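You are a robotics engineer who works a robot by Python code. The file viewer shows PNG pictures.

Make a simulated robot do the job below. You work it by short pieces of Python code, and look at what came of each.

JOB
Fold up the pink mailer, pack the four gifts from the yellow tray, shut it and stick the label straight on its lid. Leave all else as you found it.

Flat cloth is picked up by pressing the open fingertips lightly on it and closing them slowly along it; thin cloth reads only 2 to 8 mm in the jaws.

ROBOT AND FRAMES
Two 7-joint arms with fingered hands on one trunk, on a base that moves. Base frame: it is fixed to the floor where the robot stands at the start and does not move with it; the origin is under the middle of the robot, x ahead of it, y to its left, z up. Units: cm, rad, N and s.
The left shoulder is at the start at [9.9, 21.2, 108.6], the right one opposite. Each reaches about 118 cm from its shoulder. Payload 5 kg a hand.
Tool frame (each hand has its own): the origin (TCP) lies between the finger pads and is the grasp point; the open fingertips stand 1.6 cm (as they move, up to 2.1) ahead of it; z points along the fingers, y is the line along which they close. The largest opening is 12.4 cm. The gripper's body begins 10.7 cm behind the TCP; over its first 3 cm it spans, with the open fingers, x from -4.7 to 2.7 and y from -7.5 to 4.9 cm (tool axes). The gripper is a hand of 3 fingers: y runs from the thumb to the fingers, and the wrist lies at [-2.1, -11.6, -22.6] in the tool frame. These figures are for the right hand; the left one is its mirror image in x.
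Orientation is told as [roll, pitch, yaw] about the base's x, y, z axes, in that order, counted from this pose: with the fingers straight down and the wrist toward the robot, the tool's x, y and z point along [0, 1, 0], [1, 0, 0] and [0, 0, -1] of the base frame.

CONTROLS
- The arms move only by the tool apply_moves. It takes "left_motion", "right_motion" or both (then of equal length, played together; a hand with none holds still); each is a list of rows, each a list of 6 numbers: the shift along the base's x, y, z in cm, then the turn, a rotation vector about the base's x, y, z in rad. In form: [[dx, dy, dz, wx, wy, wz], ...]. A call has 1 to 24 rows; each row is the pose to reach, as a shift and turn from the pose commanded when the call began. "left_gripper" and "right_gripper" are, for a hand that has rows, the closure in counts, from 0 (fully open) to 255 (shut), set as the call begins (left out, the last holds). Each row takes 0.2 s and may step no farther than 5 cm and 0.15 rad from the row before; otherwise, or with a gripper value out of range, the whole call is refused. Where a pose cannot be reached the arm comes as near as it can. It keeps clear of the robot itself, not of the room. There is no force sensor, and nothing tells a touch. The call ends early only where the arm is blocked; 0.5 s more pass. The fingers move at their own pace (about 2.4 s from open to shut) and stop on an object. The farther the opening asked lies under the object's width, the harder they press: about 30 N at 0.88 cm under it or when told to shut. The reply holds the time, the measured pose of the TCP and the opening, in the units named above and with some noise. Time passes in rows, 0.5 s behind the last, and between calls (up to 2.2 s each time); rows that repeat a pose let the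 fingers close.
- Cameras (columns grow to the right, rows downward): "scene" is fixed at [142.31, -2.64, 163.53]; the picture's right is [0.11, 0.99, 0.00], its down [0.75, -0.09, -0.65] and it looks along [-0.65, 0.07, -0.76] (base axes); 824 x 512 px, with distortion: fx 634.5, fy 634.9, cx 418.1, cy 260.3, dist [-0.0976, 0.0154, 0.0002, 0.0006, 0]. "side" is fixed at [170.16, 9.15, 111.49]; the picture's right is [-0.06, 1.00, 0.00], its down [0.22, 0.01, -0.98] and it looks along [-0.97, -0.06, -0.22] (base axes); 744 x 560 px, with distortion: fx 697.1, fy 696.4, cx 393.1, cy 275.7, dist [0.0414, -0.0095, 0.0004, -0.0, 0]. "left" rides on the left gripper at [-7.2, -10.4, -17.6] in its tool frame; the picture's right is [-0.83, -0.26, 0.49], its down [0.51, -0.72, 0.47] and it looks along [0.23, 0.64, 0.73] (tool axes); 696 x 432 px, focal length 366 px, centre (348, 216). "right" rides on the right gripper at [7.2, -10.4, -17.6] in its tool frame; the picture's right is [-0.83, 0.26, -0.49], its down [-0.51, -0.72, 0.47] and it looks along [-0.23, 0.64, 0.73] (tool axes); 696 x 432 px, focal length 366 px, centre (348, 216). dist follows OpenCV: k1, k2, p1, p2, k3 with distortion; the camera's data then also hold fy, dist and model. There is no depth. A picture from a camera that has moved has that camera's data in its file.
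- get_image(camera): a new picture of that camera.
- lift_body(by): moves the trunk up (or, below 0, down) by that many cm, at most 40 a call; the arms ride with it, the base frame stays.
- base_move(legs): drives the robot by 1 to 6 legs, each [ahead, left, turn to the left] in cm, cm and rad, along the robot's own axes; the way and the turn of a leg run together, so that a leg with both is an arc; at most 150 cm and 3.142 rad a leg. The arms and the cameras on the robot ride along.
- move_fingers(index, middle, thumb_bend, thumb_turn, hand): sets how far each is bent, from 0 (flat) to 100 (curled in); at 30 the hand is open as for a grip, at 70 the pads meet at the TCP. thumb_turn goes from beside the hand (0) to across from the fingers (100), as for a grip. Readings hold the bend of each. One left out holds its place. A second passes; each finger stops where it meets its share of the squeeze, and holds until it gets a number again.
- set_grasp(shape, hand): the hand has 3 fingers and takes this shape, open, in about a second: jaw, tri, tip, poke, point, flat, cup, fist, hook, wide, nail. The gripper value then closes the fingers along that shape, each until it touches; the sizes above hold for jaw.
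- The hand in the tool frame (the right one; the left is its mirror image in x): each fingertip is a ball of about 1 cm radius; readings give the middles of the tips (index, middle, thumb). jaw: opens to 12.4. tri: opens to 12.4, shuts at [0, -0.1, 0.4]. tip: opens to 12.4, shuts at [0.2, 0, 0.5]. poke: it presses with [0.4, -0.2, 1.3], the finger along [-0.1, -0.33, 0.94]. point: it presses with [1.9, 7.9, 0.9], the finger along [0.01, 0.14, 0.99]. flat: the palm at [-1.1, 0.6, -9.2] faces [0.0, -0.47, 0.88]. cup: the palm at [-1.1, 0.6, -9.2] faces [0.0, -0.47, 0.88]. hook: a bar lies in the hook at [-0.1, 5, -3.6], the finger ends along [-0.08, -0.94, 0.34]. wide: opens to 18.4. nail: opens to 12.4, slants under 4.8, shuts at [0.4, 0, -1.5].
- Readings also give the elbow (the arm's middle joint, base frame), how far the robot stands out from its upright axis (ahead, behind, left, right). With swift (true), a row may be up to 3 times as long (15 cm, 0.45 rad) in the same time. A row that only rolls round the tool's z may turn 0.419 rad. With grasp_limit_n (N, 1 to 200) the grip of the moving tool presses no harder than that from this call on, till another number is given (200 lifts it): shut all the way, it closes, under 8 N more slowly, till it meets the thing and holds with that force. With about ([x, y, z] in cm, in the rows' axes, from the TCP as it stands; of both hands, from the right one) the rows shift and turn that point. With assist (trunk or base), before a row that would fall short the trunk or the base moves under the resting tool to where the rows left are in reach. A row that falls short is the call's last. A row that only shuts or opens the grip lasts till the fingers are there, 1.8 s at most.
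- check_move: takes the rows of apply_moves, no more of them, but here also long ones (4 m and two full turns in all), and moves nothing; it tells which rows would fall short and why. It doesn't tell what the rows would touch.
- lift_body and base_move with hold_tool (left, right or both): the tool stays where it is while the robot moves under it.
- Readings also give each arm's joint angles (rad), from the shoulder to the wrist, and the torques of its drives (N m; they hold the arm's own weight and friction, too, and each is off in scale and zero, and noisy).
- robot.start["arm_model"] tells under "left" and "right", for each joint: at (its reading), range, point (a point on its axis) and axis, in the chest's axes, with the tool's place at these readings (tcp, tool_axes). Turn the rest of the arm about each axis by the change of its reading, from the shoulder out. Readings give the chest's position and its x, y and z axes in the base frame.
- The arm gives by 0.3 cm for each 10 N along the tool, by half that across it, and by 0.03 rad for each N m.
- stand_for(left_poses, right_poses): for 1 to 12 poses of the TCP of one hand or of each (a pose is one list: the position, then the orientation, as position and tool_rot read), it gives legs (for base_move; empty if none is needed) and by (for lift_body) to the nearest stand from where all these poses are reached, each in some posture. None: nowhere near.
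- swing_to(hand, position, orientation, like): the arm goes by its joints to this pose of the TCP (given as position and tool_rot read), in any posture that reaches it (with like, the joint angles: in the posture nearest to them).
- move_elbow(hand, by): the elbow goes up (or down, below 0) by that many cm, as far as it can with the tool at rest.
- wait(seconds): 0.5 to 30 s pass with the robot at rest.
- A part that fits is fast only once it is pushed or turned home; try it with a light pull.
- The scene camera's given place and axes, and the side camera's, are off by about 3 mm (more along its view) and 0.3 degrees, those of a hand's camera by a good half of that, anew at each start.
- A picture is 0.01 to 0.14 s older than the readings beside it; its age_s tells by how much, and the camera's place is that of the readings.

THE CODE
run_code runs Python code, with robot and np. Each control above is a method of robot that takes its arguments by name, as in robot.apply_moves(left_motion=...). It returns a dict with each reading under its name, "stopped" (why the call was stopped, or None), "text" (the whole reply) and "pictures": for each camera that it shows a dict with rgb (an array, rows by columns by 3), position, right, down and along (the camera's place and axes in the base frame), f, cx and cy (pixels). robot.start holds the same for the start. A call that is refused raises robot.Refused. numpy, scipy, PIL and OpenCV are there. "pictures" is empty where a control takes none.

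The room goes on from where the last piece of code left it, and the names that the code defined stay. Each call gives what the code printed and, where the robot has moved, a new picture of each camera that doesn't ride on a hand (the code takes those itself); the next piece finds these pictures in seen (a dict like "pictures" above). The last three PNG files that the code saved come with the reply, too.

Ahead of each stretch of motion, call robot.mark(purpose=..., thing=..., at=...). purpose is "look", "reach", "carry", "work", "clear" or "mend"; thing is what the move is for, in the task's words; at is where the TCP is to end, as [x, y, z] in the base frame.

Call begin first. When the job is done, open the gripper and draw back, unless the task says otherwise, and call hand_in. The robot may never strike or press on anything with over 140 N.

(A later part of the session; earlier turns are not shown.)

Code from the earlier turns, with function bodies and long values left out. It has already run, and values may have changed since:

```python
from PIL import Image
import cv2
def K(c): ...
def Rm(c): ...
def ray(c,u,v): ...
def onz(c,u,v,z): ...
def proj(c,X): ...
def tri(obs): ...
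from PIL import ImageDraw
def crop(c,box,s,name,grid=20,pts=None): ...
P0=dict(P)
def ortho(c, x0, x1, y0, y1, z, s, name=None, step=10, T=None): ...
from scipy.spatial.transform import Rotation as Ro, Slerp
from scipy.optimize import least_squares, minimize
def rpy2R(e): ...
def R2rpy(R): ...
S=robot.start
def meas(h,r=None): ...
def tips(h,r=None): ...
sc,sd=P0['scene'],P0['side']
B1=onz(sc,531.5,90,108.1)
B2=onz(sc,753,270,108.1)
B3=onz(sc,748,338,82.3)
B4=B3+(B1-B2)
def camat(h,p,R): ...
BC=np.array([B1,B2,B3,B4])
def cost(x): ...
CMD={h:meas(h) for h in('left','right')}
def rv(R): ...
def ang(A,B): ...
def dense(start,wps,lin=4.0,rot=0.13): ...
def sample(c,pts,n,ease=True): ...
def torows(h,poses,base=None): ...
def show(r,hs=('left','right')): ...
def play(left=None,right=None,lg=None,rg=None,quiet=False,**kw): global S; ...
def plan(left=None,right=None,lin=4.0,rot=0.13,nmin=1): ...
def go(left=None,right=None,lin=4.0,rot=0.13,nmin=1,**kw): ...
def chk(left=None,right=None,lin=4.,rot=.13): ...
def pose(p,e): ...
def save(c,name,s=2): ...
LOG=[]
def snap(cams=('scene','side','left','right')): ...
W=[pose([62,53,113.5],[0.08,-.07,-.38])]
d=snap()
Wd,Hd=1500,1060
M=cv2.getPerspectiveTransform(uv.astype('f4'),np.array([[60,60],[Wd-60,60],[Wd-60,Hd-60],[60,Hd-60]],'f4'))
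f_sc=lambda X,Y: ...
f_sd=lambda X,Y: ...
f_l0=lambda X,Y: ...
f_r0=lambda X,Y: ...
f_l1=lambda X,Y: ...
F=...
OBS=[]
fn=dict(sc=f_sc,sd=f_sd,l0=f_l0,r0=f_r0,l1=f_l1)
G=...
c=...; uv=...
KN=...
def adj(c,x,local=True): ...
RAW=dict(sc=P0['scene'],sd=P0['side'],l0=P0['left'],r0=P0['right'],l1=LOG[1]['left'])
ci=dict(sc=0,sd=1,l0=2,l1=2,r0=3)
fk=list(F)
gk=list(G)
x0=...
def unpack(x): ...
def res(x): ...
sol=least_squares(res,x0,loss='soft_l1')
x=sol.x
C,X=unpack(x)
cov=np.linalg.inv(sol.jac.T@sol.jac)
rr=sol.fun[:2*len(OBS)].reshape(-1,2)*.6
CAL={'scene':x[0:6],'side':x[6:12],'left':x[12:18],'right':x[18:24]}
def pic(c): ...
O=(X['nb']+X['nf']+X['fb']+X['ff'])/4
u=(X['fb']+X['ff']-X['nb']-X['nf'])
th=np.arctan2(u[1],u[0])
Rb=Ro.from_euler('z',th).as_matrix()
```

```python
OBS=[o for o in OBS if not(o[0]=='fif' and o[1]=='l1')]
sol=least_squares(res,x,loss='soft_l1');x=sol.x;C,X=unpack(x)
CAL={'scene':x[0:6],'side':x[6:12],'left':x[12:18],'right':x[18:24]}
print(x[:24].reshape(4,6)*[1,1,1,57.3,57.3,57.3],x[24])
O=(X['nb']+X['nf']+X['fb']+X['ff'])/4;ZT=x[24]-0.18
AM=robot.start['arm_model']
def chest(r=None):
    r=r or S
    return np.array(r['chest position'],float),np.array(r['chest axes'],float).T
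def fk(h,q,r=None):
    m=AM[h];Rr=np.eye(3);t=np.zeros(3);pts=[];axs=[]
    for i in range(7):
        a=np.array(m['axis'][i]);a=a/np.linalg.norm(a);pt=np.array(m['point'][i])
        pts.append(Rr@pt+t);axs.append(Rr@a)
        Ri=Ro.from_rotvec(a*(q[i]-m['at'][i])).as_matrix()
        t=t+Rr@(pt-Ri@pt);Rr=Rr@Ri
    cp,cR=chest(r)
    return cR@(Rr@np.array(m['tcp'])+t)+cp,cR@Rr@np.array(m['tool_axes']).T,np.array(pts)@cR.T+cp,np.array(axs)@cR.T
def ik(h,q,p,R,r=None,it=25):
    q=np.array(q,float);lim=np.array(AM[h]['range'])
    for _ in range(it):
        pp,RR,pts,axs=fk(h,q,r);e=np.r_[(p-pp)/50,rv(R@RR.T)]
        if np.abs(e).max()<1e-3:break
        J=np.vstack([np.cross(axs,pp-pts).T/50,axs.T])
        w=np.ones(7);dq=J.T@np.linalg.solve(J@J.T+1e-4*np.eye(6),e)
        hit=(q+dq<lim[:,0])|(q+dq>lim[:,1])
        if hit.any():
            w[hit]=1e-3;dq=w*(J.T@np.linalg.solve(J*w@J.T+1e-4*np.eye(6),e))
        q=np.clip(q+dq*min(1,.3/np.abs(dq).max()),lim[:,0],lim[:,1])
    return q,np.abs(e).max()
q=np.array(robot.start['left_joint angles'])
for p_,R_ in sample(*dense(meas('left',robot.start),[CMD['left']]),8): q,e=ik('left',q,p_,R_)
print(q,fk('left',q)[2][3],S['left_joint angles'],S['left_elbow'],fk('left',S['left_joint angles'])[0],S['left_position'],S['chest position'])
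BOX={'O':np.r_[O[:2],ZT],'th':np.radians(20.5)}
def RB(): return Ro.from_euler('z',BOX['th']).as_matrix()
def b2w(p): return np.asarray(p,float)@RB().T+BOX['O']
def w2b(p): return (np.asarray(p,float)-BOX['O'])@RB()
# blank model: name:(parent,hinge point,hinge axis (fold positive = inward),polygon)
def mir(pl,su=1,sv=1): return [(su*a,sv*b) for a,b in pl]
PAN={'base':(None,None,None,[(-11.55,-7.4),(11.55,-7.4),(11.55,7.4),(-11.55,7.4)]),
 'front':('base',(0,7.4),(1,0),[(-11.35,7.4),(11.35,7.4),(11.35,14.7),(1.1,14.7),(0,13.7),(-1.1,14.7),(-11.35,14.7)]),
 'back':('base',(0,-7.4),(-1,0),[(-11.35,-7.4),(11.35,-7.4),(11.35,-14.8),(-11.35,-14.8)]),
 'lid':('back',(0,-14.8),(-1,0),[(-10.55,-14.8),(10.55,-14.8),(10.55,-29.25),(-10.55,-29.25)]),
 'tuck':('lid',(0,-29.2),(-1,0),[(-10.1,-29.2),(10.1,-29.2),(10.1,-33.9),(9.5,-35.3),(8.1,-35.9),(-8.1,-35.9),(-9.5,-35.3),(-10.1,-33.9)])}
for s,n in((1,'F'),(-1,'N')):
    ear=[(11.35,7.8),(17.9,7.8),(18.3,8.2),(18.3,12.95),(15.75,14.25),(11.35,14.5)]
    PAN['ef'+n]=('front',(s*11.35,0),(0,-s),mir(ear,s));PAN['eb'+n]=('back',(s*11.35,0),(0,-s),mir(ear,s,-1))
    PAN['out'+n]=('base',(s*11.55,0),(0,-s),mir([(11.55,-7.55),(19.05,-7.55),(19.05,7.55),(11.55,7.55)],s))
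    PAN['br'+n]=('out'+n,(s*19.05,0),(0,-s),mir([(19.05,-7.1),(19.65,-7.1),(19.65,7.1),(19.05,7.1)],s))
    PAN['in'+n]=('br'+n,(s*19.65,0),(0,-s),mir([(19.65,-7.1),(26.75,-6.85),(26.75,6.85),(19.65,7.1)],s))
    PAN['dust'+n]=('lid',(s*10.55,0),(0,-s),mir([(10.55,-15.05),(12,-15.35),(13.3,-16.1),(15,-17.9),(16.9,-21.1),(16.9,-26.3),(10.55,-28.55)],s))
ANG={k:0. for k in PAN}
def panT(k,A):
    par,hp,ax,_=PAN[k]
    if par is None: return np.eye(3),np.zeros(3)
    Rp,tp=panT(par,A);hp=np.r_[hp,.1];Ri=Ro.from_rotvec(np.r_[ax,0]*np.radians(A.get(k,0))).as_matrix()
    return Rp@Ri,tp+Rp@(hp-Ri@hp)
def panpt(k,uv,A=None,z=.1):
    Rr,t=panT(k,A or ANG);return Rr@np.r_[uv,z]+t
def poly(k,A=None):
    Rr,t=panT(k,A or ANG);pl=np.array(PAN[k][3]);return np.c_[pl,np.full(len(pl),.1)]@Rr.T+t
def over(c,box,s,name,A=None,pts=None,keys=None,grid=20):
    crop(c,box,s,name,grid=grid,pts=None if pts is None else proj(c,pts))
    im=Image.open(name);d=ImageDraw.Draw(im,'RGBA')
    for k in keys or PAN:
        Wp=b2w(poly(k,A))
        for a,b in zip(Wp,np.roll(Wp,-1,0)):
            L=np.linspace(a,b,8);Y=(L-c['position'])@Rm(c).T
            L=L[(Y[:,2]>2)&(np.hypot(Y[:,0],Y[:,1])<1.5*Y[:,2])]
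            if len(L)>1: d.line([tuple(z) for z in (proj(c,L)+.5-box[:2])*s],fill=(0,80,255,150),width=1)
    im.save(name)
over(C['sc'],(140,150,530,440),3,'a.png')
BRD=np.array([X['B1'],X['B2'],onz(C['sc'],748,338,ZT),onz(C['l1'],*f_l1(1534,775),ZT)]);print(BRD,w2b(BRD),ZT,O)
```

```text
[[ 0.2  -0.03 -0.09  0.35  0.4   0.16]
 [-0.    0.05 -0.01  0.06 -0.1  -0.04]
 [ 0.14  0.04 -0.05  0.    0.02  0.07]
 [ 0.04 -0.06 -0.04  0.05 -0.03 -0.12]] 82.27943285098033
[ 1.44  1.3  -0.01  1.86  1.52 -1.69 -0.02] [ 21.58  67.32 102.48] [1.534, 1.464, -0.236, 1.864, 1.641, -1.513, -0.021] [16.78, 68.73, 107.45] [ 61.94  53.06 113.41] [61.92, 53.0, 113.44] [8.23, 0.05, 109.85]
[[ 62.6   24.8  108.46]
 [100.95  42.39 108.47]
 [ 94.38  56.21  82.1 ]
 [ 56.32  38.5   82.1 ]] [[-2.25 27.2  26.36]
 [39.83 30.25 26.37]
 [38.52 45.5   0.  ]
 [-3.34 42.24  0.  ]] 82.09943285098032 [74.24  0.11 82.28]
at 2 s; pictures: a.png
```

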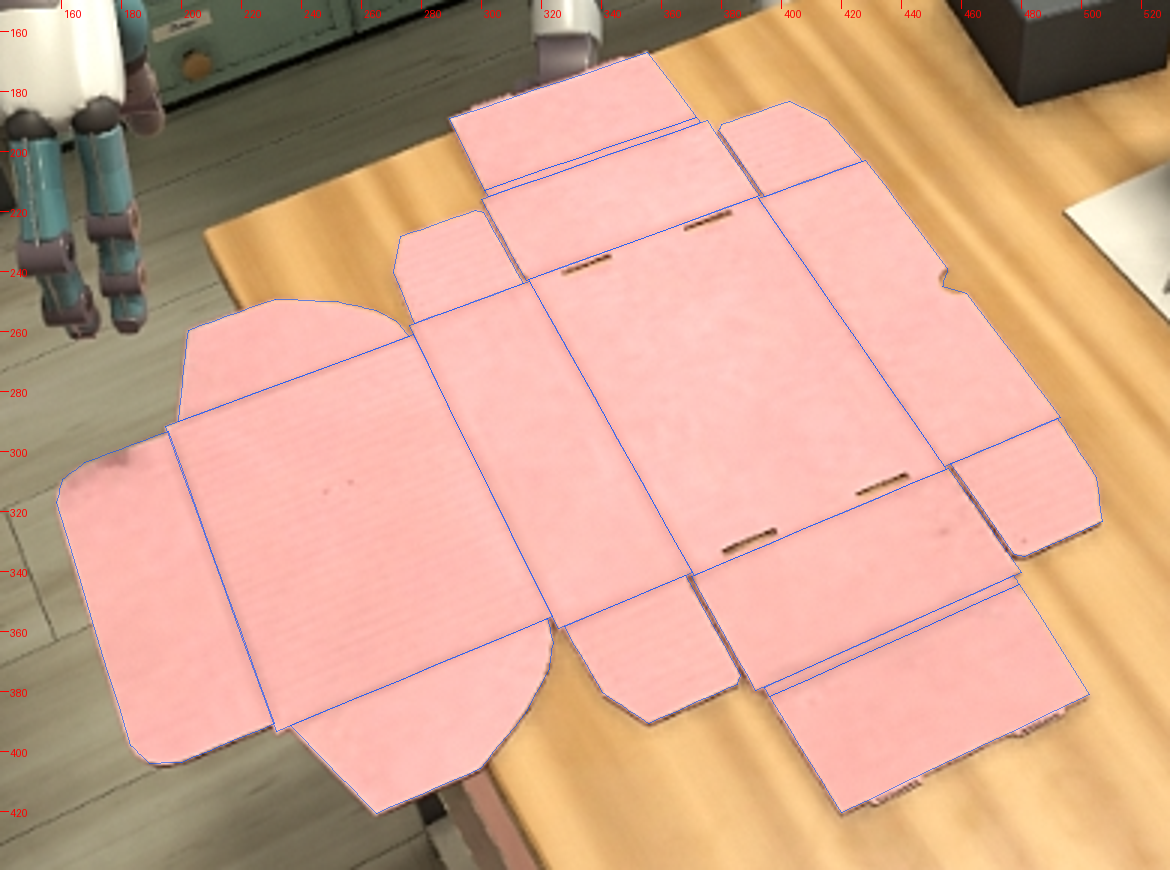

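```python
def bR(yaw=0,pitch=0,roll=0): return RB()@rpy2R(np.radians([roll,pitch,yaw]))
def bp(pt,R,off=(0,0,0)): return b2w(pt)-R@np.array(off,float),R
def chain(base,tip,L,sg):
    base=np.array(base,float);tip=np.array(tip,float);d=tip[1:]-base[1:];D=np.linalg.norm(d)
    def end(a):
        an=np.array([0,a,a*1.7])*sg;return np.cumsum(np.c_[np.sin(-an),np.cos(an)]*np.array(L)[:,None],0)
    aa=np.linspace(0,1.9,60);k=np.argmin([abs(np.linalg.norm(end(a)[-1])-D) for a in aa]);E=end(aa[k])
    z=complex(*d)/complex(*E[-1]);E=np.array([complex(*e)*z for e in E]);f=np.cumsum(L)/sum(L)
    return [base]+[np.array([base[0]+(tip[0]-base[0])*f[i],base[1]+E[i].real,base[2]+E[i].imag]) for i in range(3)]
def hand_spheres(h,ft):
    m=np.array([1 if h=='right' else -1,1,1]);ft=np.array(ft,float)*m;out=[]
    def cap(a,b,ra,rb,n,tag):
        for t in np.linspace(0,1,n): out.append((*(np.array(a)*(1-t)+np.array(b)*t)*m,ra*(1-t)+rb*t,tag))
    for i,(b,L,sg) in enumerate([((1.4,3.8,-10),(5.7,3.1,2.1),1),((-1.5,4.3,-10),(6,3.5,2.2),1),((.8,-4.3,-12.8),(6,4.4,3),-1)]):
        c=chain(b,ft[i],L,sg);r=[1.3,1.25,1.1,1.] if i<2 else [1.9,1.3,1.1,1.]
        for j in range(3): cap(c[j],c[j+1],r[j],r[j+1],5,i)
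    for xx in(-1.9,.9): cap((xx,2.5,-11),(xx-.5,-5,-15),1.9,2.3,5,3)
    cap((-2.1,-6,-15.5),(-2.1,-8.3,-18.2),3.4,3.4,2,3);cap((-2.1,-11.6,-22.6),(-2.1,-11.6,-22.6),5.7,5.7,1,4)
    cap((1,-7,-16.5),(7.3,-10.6,-18.5),.6,.6,4,5);cap((7.3,-10.5,-18.3),(7.3,-10.5,-18.3),1.6,1.6,1,5)
    return np.array(out)
TAG=['index','middle','thumb','palm','wrist','cam','fore','upper']
def body(h,p,R,q,ft):
    hs=hand_spheres(h,ft) if not isinstance(ft,np.ndarray) or ft.shape[1]!=5 else ft
    hs=hs.copy();hs[:,:3]=hs[:,:3]@R.T+p
    pts=fk(h,q)[2];ex=[(*(pts[3]*(1-t)+pts[5]*t),7.2 if t<.75 else 5,6) for t in np.linspace(0,.9,9)]+[(*(pts[1]*(1-t)+pts[3]*t),6.5,7) for t in np.linspace(0,1,8)]
    return np.vstack([hs,ex])
def dpoly(Pt,V):
    n=np.cross(V[1]-V[0],V[2]-V[1]);n/=np.linalg.norm(n);h=(Pt-V[0])@n;ins=np.ones(len(Pt),bool);de=np.full(len(Pt),1e9)
    for a,b in zip(V,np.roll(V,-1,0)):
        e=b-a;ins&=np.cross(e,Pt-a)@n>=0;t=np.clip((Pt-a)@e/(e@e),0,1);de=np.minimum(de,np.linalg.norm(Pt-a-t[:,None]*e,axis=1))
    return np.where(ins,np.abs(h),de)
tu=np.array([np.cos(np.radians(24.7)),np.sin(np.radians(24.7)),0]);tv=np.array([-tu[1],tu[0],0]);TC=np.r_[X['tc'][:2],ZT]
TABLE=np.array([TC,TC+tu*124,TC+tu*124+tv*70,TC+tv*70])
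bb=np.r_[X['bb'][:2],ZT]
OBST={'board':[BRD,np.array([bb,bb+tu*42,BRD[2],BRD[3]])]+[np.array([bb+tu*t+tv*1.5,BRD[3]+tu*t,BRD[3]*.25+BRD[0]*.75+tu*t]) for t in(8,34)],'table':[TABLE]}
d0=np.array([55.4,20.3,ZT]);du=np.array([-.955,-.296,0])*11.3;dv=np.array([-.296,.955,0])*11
DISP=np.array([d0,d0+du,d0+du+dv*1.3,d0+dv*1.3])
OBST['disp']=[DISP+[0,0,z] for z in(2.5,5,7.4)]
def clear(left=None,right=None,ftl=None,ftr=None,A=None,boxk=None,step=1):
    """left/right lists of row poses; prints least clearances"""
    B={};out={}
    for h,ps,ft in(('left',left,ftl),('right',right,ftr)):
        hs=hand_spheres(h,ft if ft is not None else S[h+'_fingertips']);q=np.array(S[h+'_joint angles']);B[h]=[]
        for p_,R_ in ps or [CMD[h]]:
            q,e=ik(h,q,p_,R_);B[h].append(body(h,p_,R_,q,hs))
            if e>.01: print(h,'ik miss row',len(B[h]))
        if ps:
            print(h,'q',q,'elbow',fk(h,q)[2][3])
            ob=dict(OBST);ob.update({k:[b2w(poly(k,A))] for k in (boxk or [])})
            for k,Vs in ob.items():
                best=(1e9,)
                for i,b in enumerate(B[h]):
                    dd=np.min([dpoly(b[:,:3],V) for V in Vs],0)-b[:,3];j=dd.argmin()
                    if dd[j]<best[0]: best=(round(float(dd[j]),1),TAG[int(b[j,4])],i)
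                if best[0]<8: out[h[0]+':'+k]=best
    best=(1e9,)
    for i in range(max(len(B['left']),len(B['right']))):
        a=B['left'][min(i,len(B['left'])-1)];b=B['right'][min(i,len(B['right'])-1)]
        D=np.linalg.norm(a[:,None,:3]-b[None,:,:3],axis=2)-a[:,None,3]-b[None,:,3];j,k=np.unravel_index(D.argmin(),D.shape)
        if D[j,k]<best[0]: best=(round(float(D[j,k]),1),TAG[int(a[j,4])],TAG[int(b[k,4])],i)
    out['L-R']=best;print(out)
RL=bR(-60,-12);RR=bR(85,0)
WL=[pose([53,40,113],[0.04,-.1,-.45]),pose([51,22,108],[0,-.15,-.55]),bp((-7.5,13,10),RL),bp((-7,14,4),RL)]
WR=[bp((3,-14,8),bR(55)),bp((7,-10,3),RR)]
pl=plan(WL,WR);clear(**pl,ftl=[[-.4,3,-1],[1.6,7,.5],[0,-3,-1]]);chk(WL,WR)
```

```text
left q [ 1.35  0.92 -0.66  2.35  0.97 -1.24  0.44] elbow [32.28 57.96 87.49]
right ik miss row 16
right q [-1.09  2.57  1.81  1.22  1.98 -1.41 -1.16] elbow [ 51.54 -44.25 103.38]
{'l:board': (3.6, 'middle', 6), 'l:table': (3.4, 'thumb', 15), 'l:disp': (3.2, 'fore', 15), 'r:table': (1.5, 'middle', 15), 'L-R': (12.3, 'middle', 'index', 15)}
16 rows: right hand would fall short: row 16 (row 16: joint 2 at its end (1 is at the shoulder); short by 1.3 cm and 0.087 rad; another posture of the arm reaches the last pose; with assist the robot looks for a place from which the rows are in reach)
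left fingertips at the last pose, as now bent (base frame): [[67.7, 5.6, 87.1], [69.3, 7.5, 87.0], [57.4, 15.2, 84.4]]
right fingertips at the last pose, as now bent (base frame): [[81.6, -0.3, 84.7], [83.9, 0.5, 84.6], [86.2, -13.8, 84.9]]
at 2 s; pictures: scene, side
```

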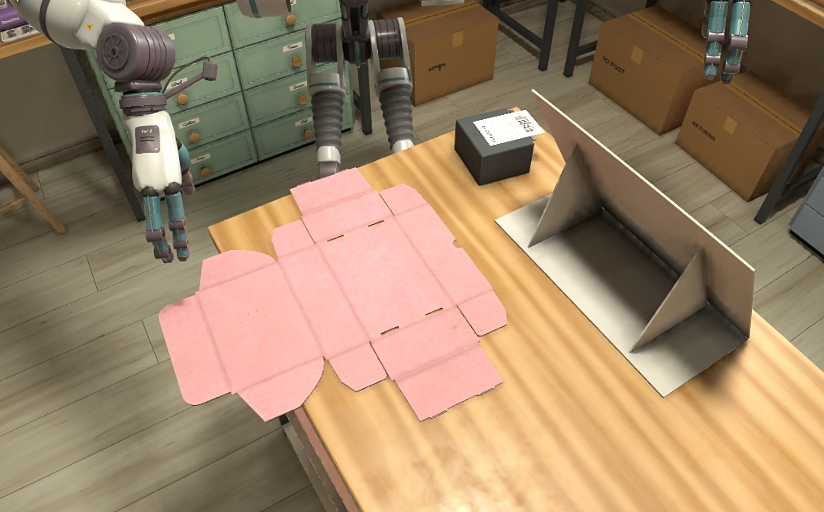

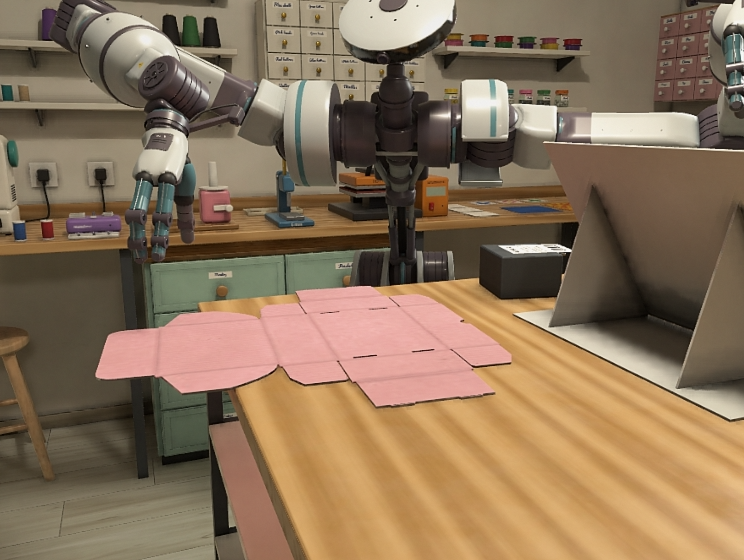

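```python
def resync():
    for h in('left','right'): CMD[h]=meas(h)
def leg_to(x,y,hd):
    x0,y0,h0=S['robot x, y, heading'];t=(hd-h0+np.pi)%(2*np.pi)-np.pi
    d=Ro.from_euler('z',-h0).as_matrix()[:2,:2]@np.array([x-x0,y-y0])
    if abs(t)>1e-4:
        V=np.array([[np.sin(t),-(1-np.cos(t))],[1-np.cos(t),np.sin(t)]])/t;d=np.linalg.solve(V,d)
    return [float(d[0]),float(d[1]),float(t)]
robot.mark(purpose='reach',thing='pink mailer',at=b2w((0,0,15)).tolist())
S=robot.lift_body(by=14)
print(S['text'])
t=b2w((-68,0,0));L=leg_to(t[0],t[1],BOX['th']);print(L)
S=robot.base_move(legs=[L]);resync()
print(S['text'])
d=snap()
save(d['right'],'a.png',1.5);save(d['left'],'b.png',1.5)
```

```text
time: 4.7
left_position: [62.0, 53.09, 127.4]
left_tool_rot: [0.078, -0.065, -0.379]
left_gripper_width: 12.38
left_shape: jaw
left_bend: [30.0, 30.0, 30.0, 97.0]
left_fingertips: [[-0.9, 7.03, 0.4], [1.64, 7.11, 0.51], [0.03, -7.12, 0.17]]
left_joint angles: [1.457, 1.293, -0.171, 1.812, 1.51, -1.676, -0.031]
left_joint torques: [20.75, 20.83, 16.52, -3.15, 0.2, 1.2, 0.62]
left_elbow: [20.72, 67.0, 116.93]
right_position: [69.14, -30.74, 107.43]
right_tool_rot: [0.001, 0.001, 0.001]
right_gripper_width: 12.39
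right_shape: jaw
right_bend: [30.0, 30.0, 30.0, 97.0]
right_fingertips: [[0.95, 7.05, 0.32], [-1.56, 7.25, 0.49], [-0.06, -7.16, 0.17]]
right_joint angles: [-0.024, 2.211, 0.445, 2.107, 1.346, -0.77, 1.131]
right_joint torques: [26.78, 13.2, 21.34, -8.05, -0.4, 0.5, -0.01]
right_elbow: [25.08, -58.6, 146.27]
trunk travel left (down, up): [-41.5, 14.8]
robot x, y, heading: [0.15, 0.27, 0.001]
stands out: [78.7, 26.5, 75.4, 68.3]
chest position: [5.87, 0.09, 123.06]
chest axes: [[0.8775, 0.0, -0.4797], [0.0, 1.0, -0.0001], [0.4797, 0.0, 0.8775]]
[5.978941311208201, -25.581033876286, 0.3567924966588376]
time: 7.7
left_position: [50.16, 47.21, 127.53]
left_tool_rot: [0.077, -0.066, -0.03]
left_gripper_width: 12.38
left_shape: jaw
left_bend: [30.0, 30.0, 30.0, 97.0]
left_fingertips: [[-0.9, 7.03, 0.4], [1.64, 7.11, 0.51], [0.03, -7.12, 0.17]]
left_joint angles: [1.457, 1.293, -0.171, 1.812, 1.51, -1.676, -0.03]
left_joint torques: [20.91, 20.47, 16.32, -2.82, 0.35, 1.2, 0.59]
left_elbow: [7.08, 46.04, 116.71]
right_position: [85.7, -28.96, 107.51]
right_tool_rot: [-0.002, 0.0, 0.349]
right_gripper_width: 12.39
right_shape: jaw
right_bend: [30.0, 30.0, 30.0, 97.0]
right_fingertips: [[0.95, 7.05, 0.32], [-1.56, 7.25, 0.49], [-0.06, -7.16, 0.17]]
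right_joint angles: [-0.023, 2.211, 0.445, 2.107, 1.346, -0.77, 1.131]
right_joint torques: [26.46, 11.6, 20.71, -7.59, -0.45, 0.47, 0.01]
right_elbow: [53.93, -70.39, 146.36]
trunk travel left (down, up): [-41.5, 14.8]
robot x, y, heading: [10.47, -24.0, 0.353]
stands out: [78.6, 26.6, 75.4, 68.3]
chest position: [15.73, -21.91, 123.07]
chest axes: [[0.8246, 0.3005, -0.4793], [-0.3426, 0.9395, -0.0004], [0.4502, 0.1646, 0.8777]]
at 8 s; pictures: scene, side, a.png, b.png
```

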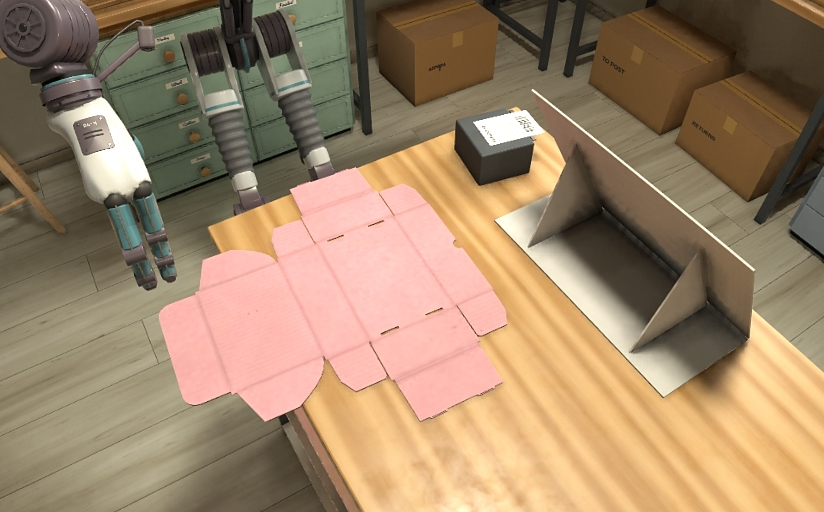

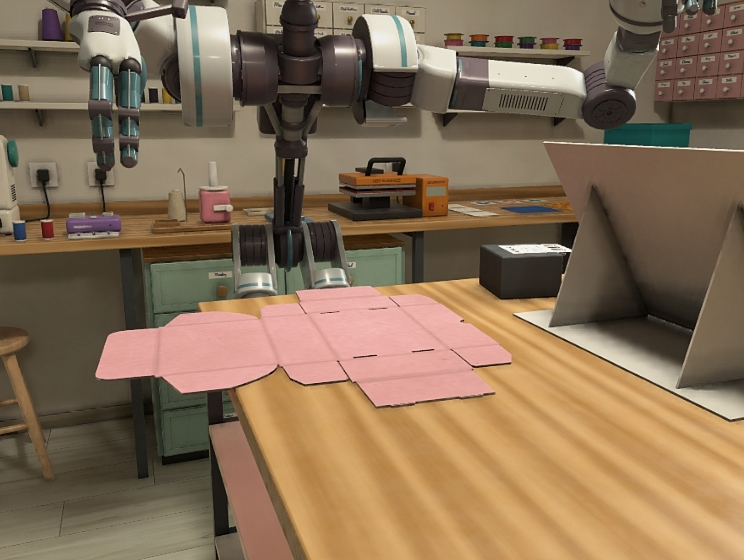

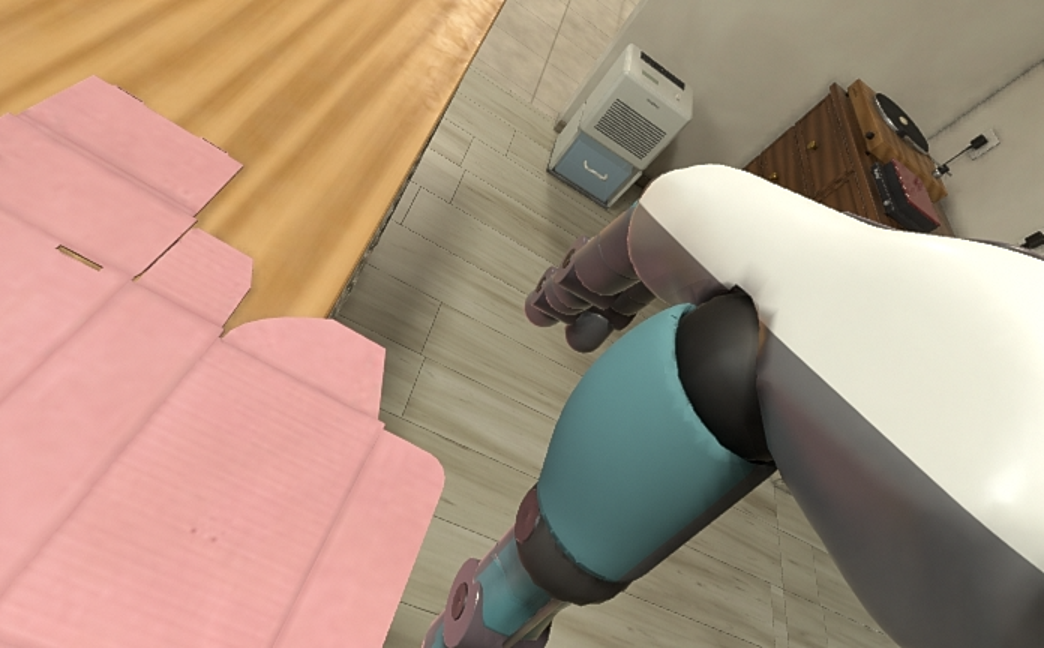

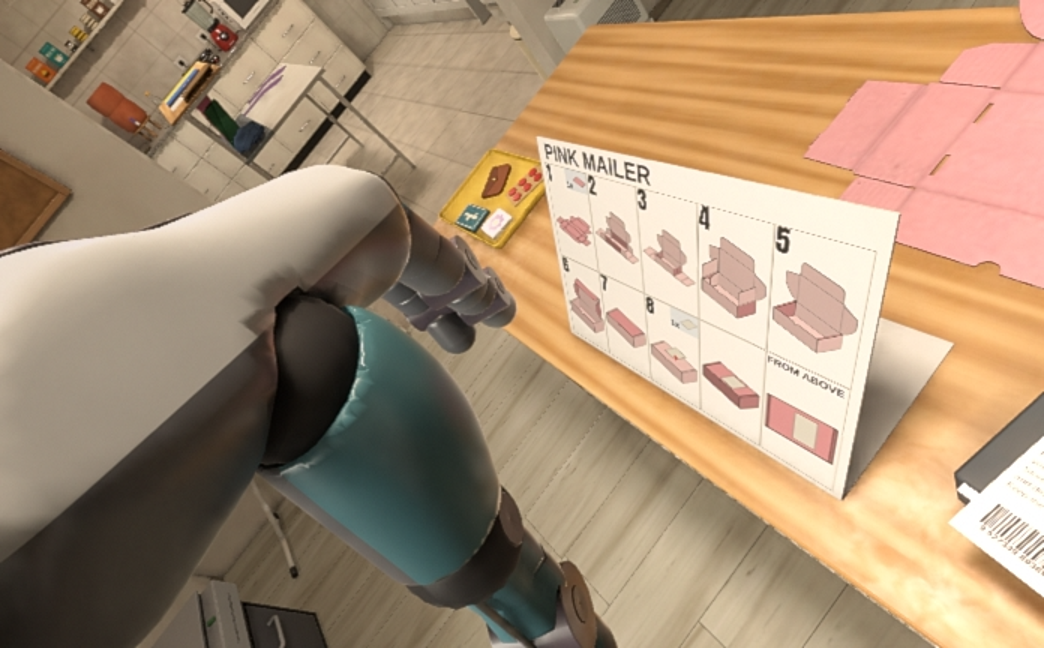

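```python
d=LOG[-1]
over(d['right'],(0,30,330,432),3,'a.png')
crop(d['left'],(280,85,380,175),10,'b.png',grid=10)
def swivels(h,p,R,seeds=60):
    lim=np.array(AM[h]['range']);out=[];rng=np.random.default_rng(0)
    for i in range(seeds):
        q,e=ik(h,rng.uniform(lim[:,0],lim[:,1])*.8,p,R,it=60)
        if e<2e-3: out.append((np.min(np.minimum(q-lim[:,0],lim[:,1]-q)),q,w2b(fk(h,q)[2][3])))
    out.sort(key=lambda z:-z[0]);return out
for m,q,e in swivels('right',*bp((7,-10,5),RR))[:12]: print('%.2f'%m,q,e)
print()
for m,q,e in swivels('right',*bp((0,0,5),bR(0)))[:12]: print('%.2f'%m,q,e)
```

```text
0.94 [ 1.77  0.74 -1.39  1.57  1.79 -1.06 -0.8 ] [-24.92 -51.19  29.37]
0.94 [ 1.86  0.75 -1.52  1.57  1.87 -0.99 -0.82] [-24.41 -51.46  32.27]
0.92 [ 1.93  0.75 -1.63  1.57  1.94 -0.94 -0.84] [-23.98 -51.45  34.67]
0.92 [ 1.73  0.73 -1.34  1.57  1.76 -1.09 -0.79] [-25.13 -51.01  28.25]
0.75 [ 2.04  0.73 -1.79  1.57 -1.09  0.86  2.25] [-23.36 -51.09  38.06]
0.72 [ 2.08  0.73 -1.85  1.57 -1.05  0.83  2.23] [-23.12 -50.85  39.34]
0.64 [ 2.13  0.72 -1.93  1.57 -0.99  0.79  2.2 ] [-22.83 -50.46  41.12]
0.63 [ 1.55  0.68 -1.05  1.57 -1.54  1.25  2.37] [-26.26 -49.1   21.89]
0.63 [ 1.53  0.67 -1.02  1.57 -1.55  1.27  2.37] [-26.36 -48.85  21.34]
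0.60 [ 2.16  0.71 -1.96  1.57 -0.95  0.77  2.18] [-22.66 -50.19  41.96]
0.46 [ 1.3   0.49 -0.62  1.57  1.33 -1.54 -0.8 ] [-27.97 -42.34  12.2 ]
0.42 [ 1.28  0.46 -0.56  1.57 -1.85  1.59  2.33] [-28.2  -41.06  11.02]

0.47 [ 2.15  0.54 -1.94  2.04  0.8  -1.26  1.71] [-18.4  -43.44  42.06]
0.47 [ 2.23  0.51 -2.04  2.04  0.82 -1.2   1.78] [-18.05 -42.13  45.5 ]
0.47 [ 2.25  0.5  -2.06  2.04  0.83 -1.19  1.79] [-17.99 -41.81  46.21]
0.47 [ 2.24  0.51 -2.05  2.04 -2.32  1.2  -1.36] [-18.04 -42.11  45.54]
0.47 [ 1.71  0.59 -1.44  2.04  0.63 -1.53  1.41] [-21.86 -45.23  25.74]
0.47 [ 1.71  0.59 -1.44  2.04  0.63 -1.53  1.41] [-21.87 -45.24  25.75]
0.46 [ 1.98  0.58 -1.75  2.04 -2.4   1.37 -1.55] [-19.41 -44.98  35.71]
0.43 [ 1.62  0.57 -1.34  2.04  0.59 -1.58  1.34] [-22.92 -44.65  22.32]
0.41 [ 1.58  0.57 -1.29  2.04  0.57 -1.6   1.31] [-23.38 -44.33  20.98]
0.38 [ 1.51  0.55 -1.22  2.04  0.53 -1.63  1.25] [-24.26 -43.63  18.59]
0.37 [ 1.49  0.54 -1.19  2.04  0.52 -1.64  1.24] [-24.58 -43.35  17.77]
0.32 [ 1.4   0.5  -1.09  2.04  0.46 -1.69  1.15] [-25.99 -41.91  14.38]
at 8 s; pictures: a.png, b.png
```

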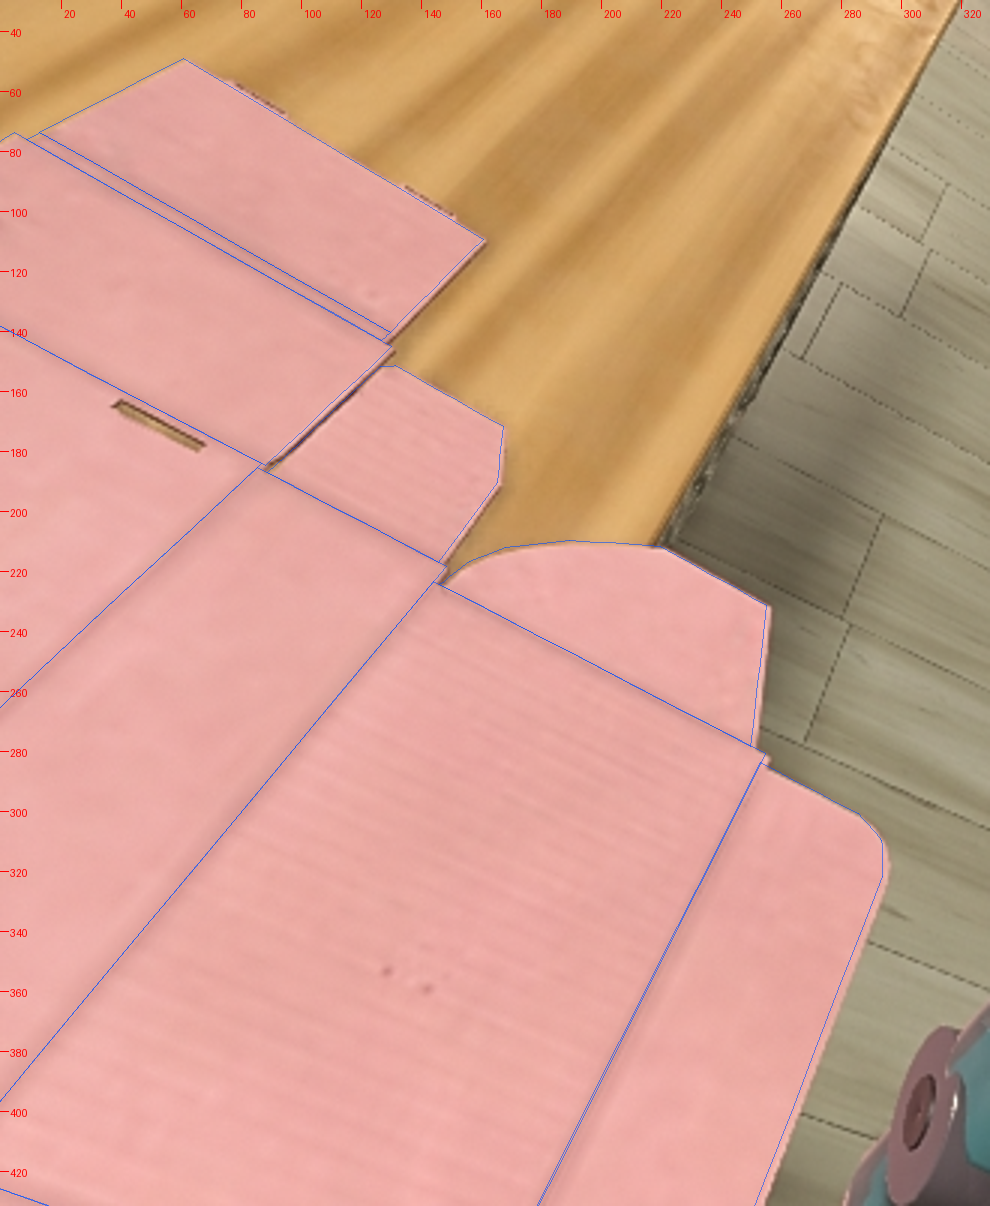

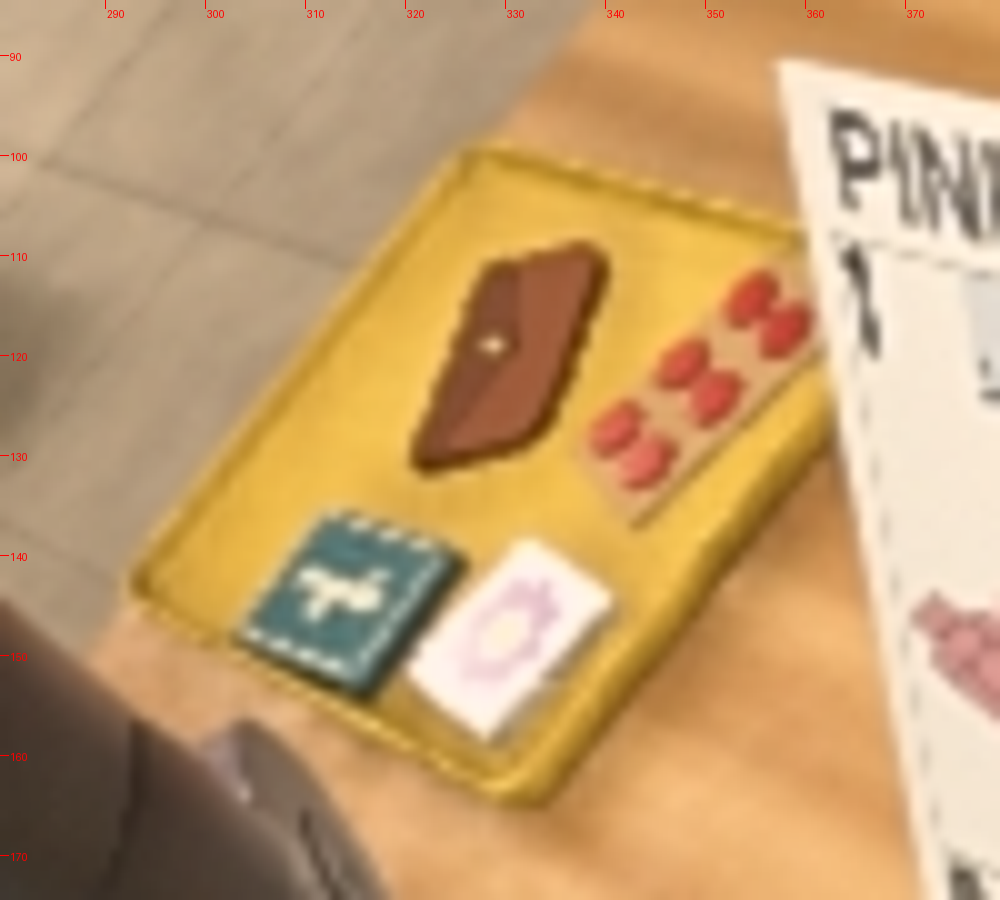

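```python
qa=np.array(S['right_joint angles']);qb=np.array([1.86,0.75,-1.52,1.57,1.87,-0.99,-0.82])
for t in np.linspace(0,1,7):
    p_,R_,pts,_=fk('right',qa+(qb-qa)*t);print(w2b(p_),w2b(pts[3]))
tp=bp((7,-10,8),RR)
robot.mark(purpose='reach',thing='base of the pink mailer (to hold it down)',at=b2w((7,-10,1.4)).tolist())
S=robot.swing_to(hand='right',position=tp[0].tolist(),orientation=R2rpy(tp[1]).tolist(),like=qb.tolist())
CMD['right']=tp;show(S);print(S['right_joint angles'],S['time'])
S=robot.set_grasp(shape='nail',hand='left');print(S['left_fingertips'],S['left_bend'],S['left_gripper_width'])
```

```text
[  0.47 -31.28  25.59] [-43.53 -58.9   64.25]
[ -2.34 -48.05  24.98] [-53.88 -65.34  57.76]
[ -5.39 -54.43  17.89] [-58.51 -68.74  46.92]
[ -4.42 -50.03   9.07] [-56.   -68.84  35.67]
[ -0.19 -37.87   3.53] [-47.34 -65.74  28.01]
[  4.17 -22.98   2.75] [-35.55 -59.79  26.7 ]
[  7.26 -10.37   5.14] [-24.51 -51.6   32.37]
left [ 50.28  47.09 127.53] [ 0.08 -0.07 -0.03] err [ 0.12 -0.12  0.  ] 0.002 w 12.38 [30.0, 30.0, 30.0, 97.0] elb [6.58, 46.24, 117.0]
right [84.35 -6.86 90.16] [0.   0.   1.84] err [ 0.06 -0.05  0.06] 0.005 w 12.39 [30.0, 30.0, 30.0, 97.0] elb [69.41, -56.87, 114.15]
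[1.841, 0.75, -1.436, 1.587, 1.843, -1.058, -0.784] 14.3
[[-0.09, 7.1, 0.36], [1.34, -0.37, -5.27], [0.03, -7.12, 0.17]] [31.0, 91.0, 30.0, 97.0] 11.59
at 15 s; pictures: scene, side
```

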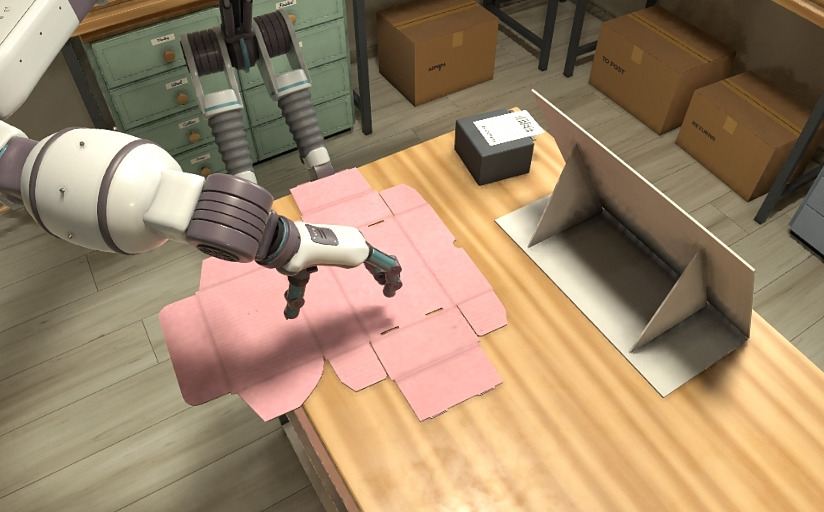

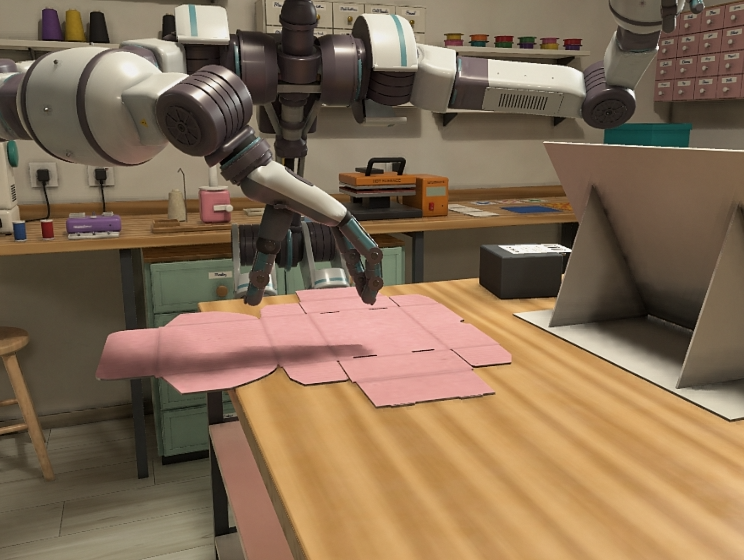

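```python
def overhand(c,h,box,s,name,r=None):
    r=r or S;crop(c,box,s,name);im=Image.open(name);dr=ImageDraw.Draw(im,'RGBA')
    p_,R_=meas(h,r);hs=hand_spheres(h,r[h+'_fingertips']);Wp=hs[:,:3]@R_.T+p_;uv=(proj(c,Wp)+.5-box[:2])*s
    for (u_,v_),w_,r_ in zip(uv,Wp,hs[:,3]):
        k=r_*c['f']/((w_-c['position'])@c['along'])*s;dr.ellipse([u_-k,v_-k,u_+k,v_+k],outline=(0,255,0,140))
    im.save(name)
overhand(pic('side'),'right',(150,60,400,320),4,'a.png')
RL=bR(-60,-12);RR=bR(85,1)
WL=[bp((-13,36,38),bR(-35,-6)),bp((-10,19,18),bR(-55,-12)),bp((-7.2,14,3.5),RL)]
WR=[bp((7,-10,1.45),RR)]
pl=plan(WL,WR);clear(**pl,ftl=[[-.4,3,-1],[1.3,-.4,-5.3],[0,-3,-1]]);chk(WL,WR)
```

```text
left q [ 0.84  0.84 -0.43  2.14  1.22 -1.1  -0.31] elbow [11.49 35.86 91.91]
right q [ 1.78  0.73 -1.47  1.55  1.8  -1.   -0.83] elbow [ 68.98 -56.03 111.46]
{'l:board': (5.3, 'wrist', 15), 'l:table': (2.9, 'thumb', 15), 'l:disp': (3.9, 'thumb', 15), 'r:table': (-0.2, 'middle', 15), 'L-R': (15.3, 'index', 'index', 15)}
16 rows: every row is in reach
left fingertips at the last pose, as now bent (base frame): [[68.2, 6.1, 86.7], [62.4, 12.6, 91.0], [57.4, 15.1, 83.8]]
right fingertips at the last pose, as now bent (base frame): [[81.5, -0.2, 83.0], [83.9, 0.5, 82.9], [86.2, -13.7, 83.5]]
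at 19 s; pictures: scene, side, a.png
```

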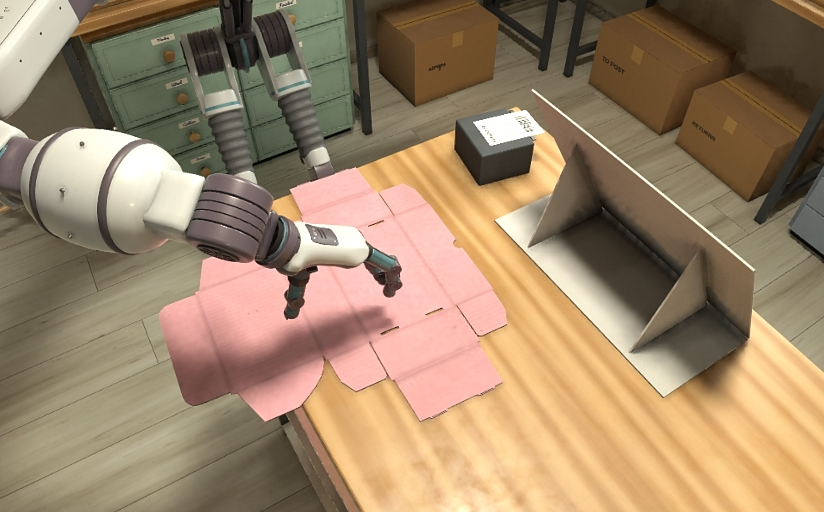

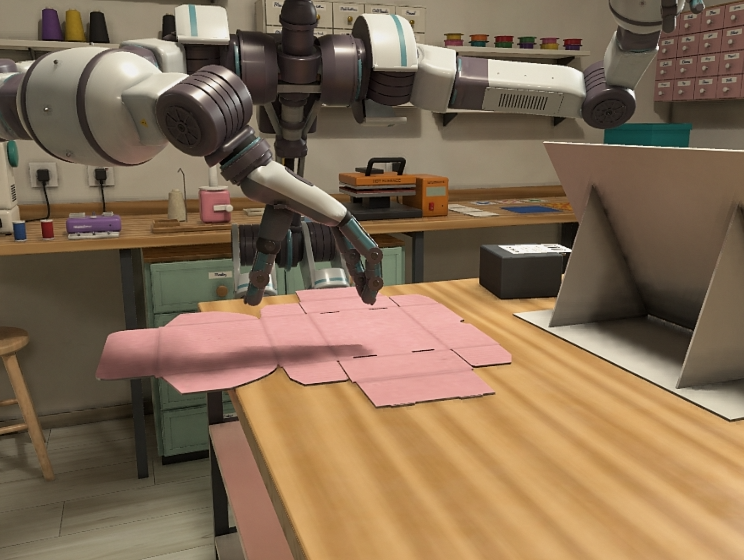

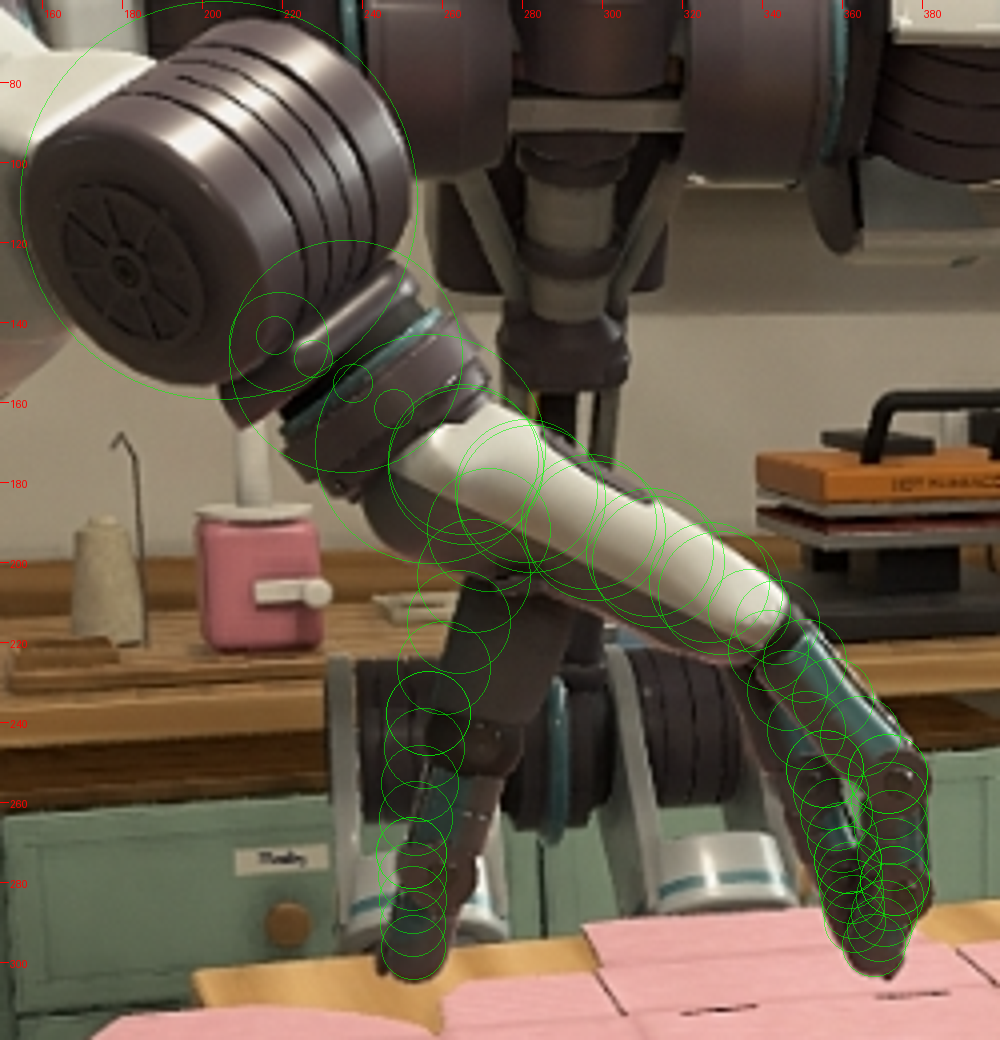

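```python
import inspect
RR=bR(85,-1.2)
WR=[bp((7,-10,1.3),RR)]
robot.mark(purpose='reach',thing='front wall of the pink mailer',at=WL[-1][0].tolist())
go(WL,WR,lin=3.5,lg=178)
print(S['left_fingertips'],S['right_fingertips'],w2b(tips('left')),w2b(tips('right')),S['left_joint angles'])
d=snap()
over(d['left'],(0,0,696,432),2,'a.png')
crop(d['side'],(380,200,540,360),7,'b.png',pts=proj(d['side'],tips('left')))
over(d['right'],(0,0,400,432),2.5,'c.png')
```

```text
left [62.95 10.48 85.56] [ 0.   -0.21 -0.69] err [ 0.36 -0.22 -0.04] 0.005 w 3.82 [69.0, 93.0, 50.0, 100.0] elb [11.87, 35.58, 91.51]
right [84.3  -6.76 83.7 ] [ 0.   -0.03  1.84] err [0.01 0.05 0.3 ] 0.006 w 12.43 [30.0, 30.0, 30.0, 97.0] elb [68.69, -56.52, 110.61]
[[-0.4, 2.81, -1.42], [1.29, -0.4, -5.7], [-0.24, -3.0, -1.69]] [[0.95, 7.05, 0.32], [-1.56, 7.25, 0.49], [-0.04, -7.3, 0.16]] [[-6.07 11.34  5.43]
 [-6.63 15.66  8.96]
 [-8.79 16.39  4.49]] [[  6.71  -2.85   1.46]
 [  9.22  -2.87   1.3 ]
 [  6.41 -17.23   1.25]] [0.848, 0.827, -0.435, 2.133, 1.213, -1.114, -0.311]
at 24 s; pictures: scene, side, a.png, b.png, c.png
```

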